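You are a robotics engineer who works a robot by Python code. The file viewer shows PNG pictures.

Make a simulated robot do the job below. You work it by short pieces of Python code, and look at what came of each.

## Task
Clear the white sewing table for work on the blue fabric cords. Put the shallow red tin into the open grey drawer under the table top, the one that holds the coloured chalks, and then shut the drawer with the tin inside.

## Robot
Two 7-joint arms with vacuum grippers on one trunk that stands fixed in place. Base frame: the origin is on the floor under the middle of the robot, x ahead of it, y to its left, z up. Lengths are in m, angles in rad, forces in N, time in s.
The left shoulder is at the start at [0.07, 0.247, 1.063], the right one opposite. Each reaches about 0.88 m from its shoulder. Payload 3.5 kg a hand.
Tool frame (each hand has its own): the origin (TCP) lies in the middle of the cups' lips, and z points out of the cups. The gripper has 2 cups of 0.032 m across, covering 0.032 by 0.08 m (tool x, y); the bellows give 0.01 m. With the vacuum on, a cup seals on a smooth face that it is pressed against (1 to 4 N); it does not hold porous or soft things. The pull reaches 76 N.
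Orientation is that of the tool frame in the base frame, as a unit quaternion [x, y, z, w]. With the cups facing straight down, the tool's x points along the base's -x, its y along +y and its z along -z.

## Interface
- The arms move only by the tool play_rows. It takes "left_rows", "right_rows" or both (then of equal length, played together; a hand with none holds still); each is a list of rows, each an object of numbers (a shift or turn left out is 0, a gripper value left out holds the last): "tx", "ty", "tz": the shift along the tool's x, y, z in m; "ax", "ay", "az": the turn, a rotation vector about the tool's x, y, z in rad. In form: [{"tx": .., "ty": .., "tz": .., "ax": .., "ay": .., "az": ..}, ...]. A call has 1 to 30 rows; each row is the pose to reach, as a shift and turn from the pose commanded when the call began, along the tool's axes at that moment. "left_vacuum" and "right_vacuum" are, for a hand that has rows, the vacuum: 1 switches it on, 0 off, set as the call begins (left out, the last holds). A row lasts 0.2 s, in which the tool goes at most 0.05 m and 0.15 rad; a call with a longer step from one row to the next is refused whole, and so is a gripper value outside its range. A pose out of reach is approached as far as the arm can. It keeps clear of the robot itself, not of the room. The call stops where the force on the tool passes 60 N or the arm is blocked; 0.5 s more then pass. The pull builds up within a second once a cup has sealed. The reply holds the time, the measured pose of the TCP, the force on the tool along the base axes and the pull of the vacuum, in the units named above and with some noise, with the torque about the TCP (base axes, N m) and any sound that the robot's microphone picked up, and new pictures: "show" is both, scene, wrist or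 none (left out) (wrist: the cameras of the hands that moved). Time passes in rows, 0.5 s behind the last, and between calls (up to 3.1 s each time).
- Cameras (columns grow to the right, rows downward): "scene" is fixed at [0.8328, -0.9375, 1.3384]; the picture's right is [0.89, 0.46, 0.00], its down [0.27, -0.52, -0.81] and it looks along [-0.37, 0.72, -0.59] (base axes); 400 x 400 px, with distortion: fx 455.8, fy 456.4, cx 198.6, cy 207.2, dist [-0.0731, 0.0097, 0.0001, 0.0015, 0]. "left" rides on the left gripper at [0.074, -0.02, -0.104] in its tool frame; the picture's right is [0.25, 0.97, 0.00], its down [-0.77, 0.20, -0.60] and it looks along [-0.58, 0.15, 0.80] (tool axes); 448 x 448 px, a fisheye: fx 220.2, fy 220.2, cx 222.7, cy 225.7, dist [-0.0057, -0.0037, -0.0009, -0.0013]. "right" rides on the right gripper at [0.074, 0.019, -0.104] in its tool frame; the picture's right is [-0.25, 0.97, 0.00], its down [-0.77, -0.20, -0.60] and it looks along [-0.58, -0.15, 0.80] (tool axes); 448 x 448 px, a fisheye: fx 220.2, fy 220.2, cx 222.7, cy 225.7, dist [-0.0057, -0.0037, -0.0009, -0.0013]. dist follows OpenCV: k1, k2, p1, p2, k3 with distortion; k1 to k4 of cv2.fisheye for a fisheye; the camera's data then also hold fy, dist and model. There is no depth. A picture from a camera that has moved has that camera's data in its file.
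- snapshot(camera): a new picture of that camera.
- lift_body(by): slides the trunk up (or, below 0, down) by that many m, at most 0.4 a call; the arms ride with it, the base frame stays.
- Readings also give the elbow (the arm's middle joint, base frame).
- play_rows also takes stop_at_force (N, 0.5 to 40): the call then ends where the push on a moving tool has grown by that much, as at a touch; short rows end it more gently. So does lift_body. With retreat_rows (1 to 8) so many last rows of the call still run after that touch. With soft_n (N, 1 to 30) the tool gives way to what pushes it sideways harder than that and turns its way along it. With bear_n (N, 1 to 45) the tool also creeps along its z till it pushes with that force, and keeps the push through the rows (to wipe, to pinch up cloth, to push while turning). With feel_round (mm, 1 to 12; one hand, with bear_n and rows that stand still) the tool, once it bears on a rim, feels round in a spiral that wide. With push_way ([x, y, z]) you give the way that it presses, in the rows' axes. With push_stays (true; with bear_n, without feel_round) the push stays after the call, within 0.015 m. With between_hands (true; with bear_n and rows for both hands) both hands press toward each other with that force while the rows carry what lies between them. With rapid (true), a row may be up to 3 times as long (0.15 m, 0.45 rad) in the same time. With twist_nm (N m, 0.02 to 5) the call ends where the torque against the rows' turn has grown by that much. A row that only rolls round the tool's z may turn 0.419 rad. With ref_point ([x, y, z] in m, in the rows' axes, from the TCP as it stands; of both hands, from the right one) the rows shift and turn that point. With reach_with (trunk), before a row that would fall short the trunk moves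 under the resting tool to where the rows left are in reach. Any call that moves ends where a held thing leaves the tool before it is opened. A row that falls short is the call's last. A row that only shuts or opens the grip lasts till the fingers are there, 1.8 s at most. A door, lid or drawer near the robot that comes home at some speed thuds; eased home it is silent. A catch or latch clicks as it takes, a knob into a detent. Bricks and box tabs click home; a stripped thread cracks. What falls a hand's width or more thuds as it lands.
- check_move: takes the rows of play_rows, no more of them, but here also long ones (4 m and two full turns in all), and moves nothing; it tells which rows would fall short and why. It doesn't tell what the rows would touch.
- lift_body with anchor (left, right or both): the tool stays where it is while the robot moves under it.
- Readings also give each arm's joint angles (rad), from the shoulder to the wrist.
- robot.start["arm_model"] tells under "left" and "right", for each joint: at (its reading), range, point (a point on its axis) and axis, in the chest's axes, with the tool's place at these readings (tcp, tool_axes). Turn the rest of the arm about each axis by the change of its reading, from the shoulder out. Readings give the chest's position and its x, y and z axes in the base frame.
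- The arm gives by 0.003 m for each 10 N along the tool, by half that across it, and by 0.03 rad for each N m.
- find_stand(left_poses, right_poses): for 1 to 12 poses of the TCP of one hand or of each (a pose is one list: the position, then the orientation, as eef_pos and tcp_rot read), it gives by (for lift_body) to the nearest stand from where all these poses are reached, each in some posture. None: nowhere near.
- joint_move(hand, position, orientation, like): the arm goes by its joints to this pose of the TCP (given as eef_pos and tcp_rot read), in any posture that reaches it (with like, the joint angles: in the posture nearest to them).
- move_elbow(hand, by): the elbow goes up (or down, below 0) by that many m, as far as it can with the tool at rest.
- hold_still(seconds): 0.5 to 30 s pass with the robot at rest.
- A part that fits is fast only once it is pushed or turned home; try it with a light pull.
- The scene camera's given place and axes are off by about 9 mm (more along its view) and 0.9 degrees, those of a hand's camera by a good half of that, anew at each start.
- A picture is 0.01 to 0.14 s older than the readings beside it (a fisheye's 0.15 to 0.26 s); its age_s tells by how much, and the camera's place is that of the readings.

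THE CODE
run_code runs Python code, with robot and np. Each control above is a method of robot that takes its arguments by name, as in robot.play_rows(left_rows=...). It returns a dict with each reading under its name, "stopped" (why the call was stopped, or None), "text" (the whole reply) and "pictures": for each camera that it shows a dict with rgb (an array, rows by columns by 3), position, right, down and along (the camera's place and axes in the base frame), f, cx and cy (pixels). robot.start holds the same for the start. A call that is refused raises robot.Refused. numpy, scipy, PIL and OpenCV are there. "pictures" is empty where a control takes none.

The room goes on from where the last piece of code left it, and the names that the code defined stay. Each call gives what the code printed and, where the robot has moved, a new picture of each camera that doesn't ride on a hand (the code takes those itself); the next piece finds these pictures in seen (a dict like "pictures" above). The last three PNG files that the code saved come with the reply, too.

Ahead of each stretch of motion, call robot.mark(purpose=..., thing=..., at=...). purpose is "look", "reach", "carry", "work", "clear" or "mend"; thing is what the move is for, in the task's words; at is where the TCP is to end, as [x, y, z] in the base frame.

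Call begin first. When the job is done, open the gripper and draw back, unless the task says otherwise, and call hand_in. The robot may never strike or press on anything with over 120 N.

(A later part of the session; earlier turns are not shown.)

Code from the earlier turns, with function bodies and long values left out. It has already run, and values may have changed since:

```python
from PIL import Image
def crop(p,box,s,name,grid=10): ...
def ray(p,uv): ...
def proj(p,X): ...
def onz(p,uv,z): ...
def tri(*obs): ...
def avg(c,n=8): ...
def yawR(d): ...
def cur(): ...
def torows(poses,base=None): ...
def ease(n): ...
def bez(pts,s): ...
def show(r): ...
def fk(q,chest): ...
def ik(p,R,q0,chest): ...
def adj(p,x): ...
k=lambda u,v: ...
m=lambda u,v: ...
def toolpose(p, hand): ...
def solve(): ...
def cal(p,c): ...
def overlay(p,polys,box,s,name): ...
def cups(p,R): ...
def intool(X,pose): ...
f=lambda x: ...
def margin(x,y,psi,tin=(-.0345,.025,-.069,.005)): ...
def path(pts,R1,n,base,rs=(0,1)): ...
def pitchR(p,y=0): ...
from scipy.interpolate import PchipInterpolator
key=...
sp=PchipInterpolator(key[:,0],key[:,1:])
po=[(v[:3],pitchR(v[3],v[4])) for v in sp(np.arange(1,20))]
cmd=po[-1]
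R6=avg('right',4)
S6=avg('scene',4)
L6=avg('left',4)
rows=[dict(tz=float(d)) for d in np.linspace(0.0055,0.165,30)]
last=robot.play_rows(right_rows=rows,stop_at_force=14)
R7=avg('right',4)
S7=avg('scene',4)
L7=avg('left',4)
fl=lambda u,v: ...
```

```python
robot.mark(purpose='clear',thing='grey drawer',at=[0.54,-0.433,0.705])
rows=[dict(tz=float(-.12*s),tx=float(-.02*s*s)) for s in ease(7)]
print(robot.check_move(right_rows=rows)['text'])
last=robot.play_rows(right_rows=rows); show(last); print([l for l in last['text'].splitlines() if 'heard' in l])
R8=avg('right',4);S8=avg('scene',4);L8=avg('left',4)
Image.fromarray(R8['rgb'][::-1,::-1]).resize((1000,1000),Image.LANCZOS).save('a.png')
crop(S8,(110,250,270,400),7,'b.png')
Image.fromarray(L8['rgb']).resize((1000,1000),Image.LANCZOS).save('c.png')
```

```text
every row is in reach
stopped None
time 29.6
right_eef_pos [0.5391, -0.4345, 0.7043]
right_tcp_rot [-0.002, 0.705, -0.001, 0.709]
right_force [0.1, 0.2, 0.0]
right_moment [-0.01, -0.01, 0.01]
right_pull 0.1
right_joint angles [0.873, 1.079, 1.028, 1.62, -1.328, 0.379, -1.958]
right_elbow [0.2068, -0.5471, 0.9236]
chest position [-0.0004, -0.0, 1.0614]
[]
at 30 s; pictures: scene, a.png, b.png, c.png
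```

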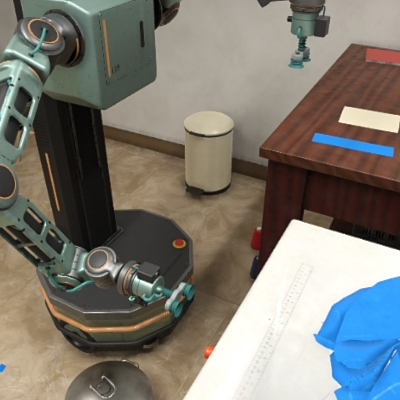

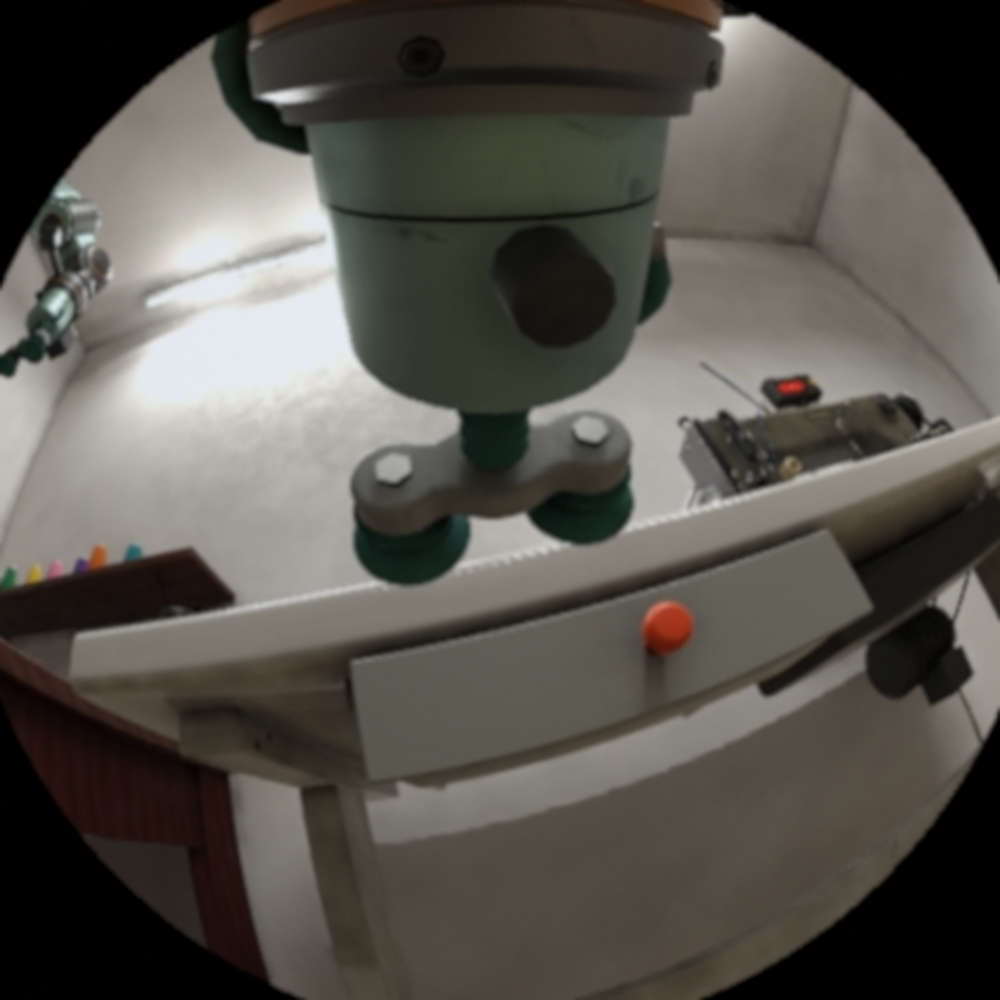

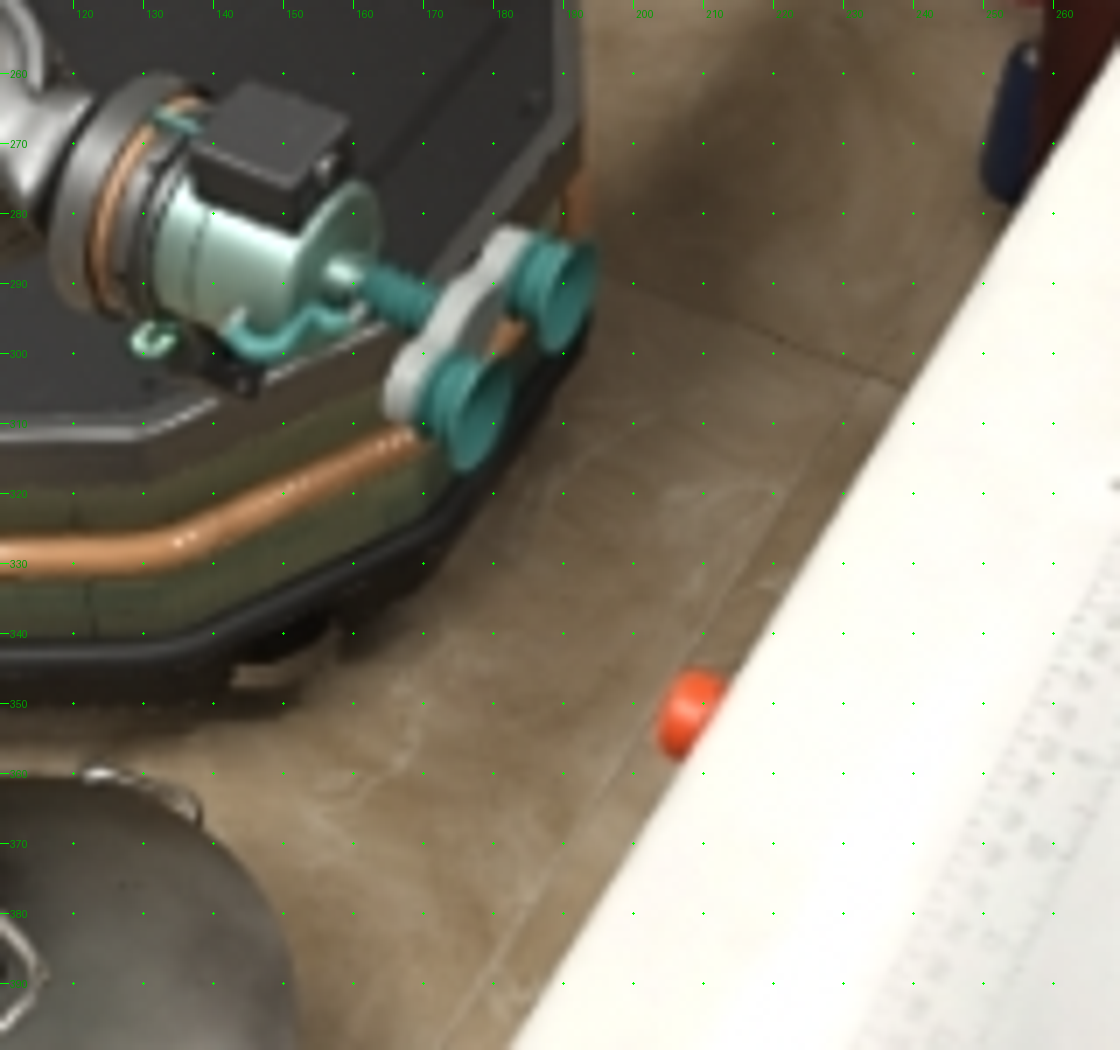

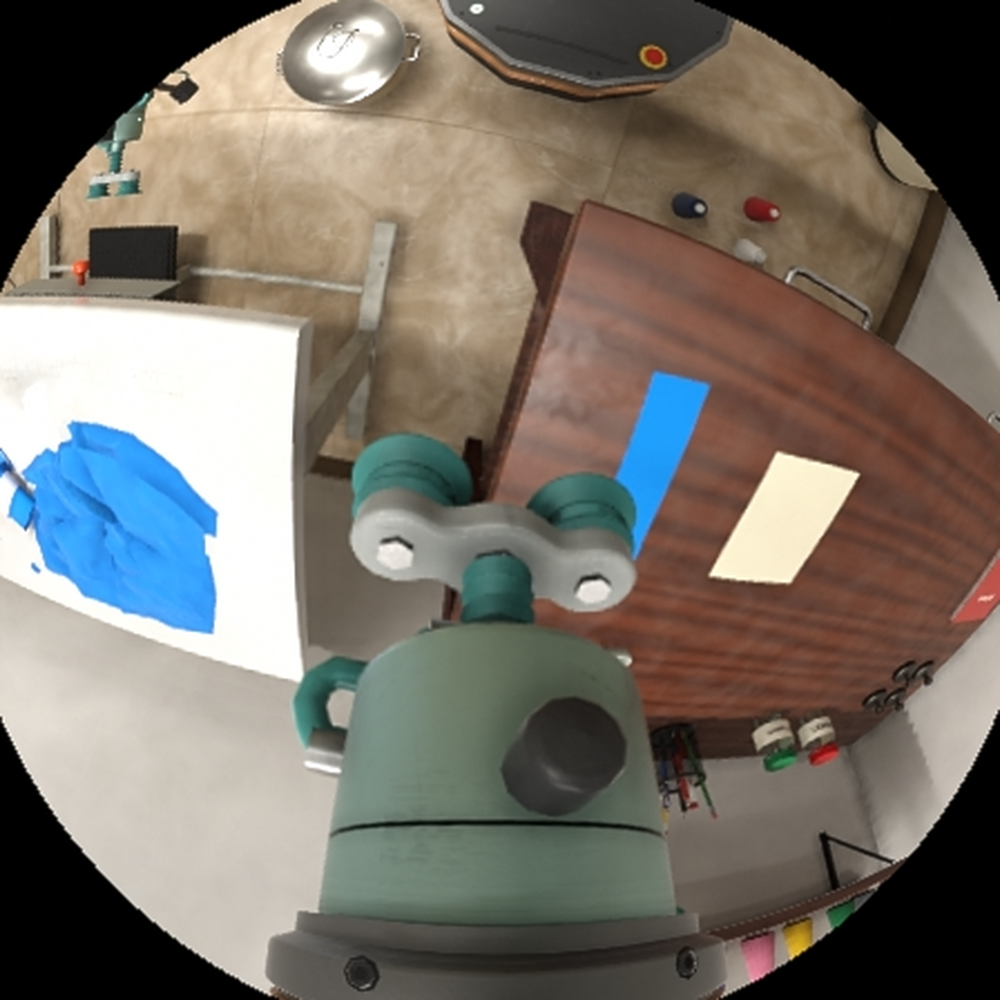

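Request:
hand_in()

```text
Handed in.
```

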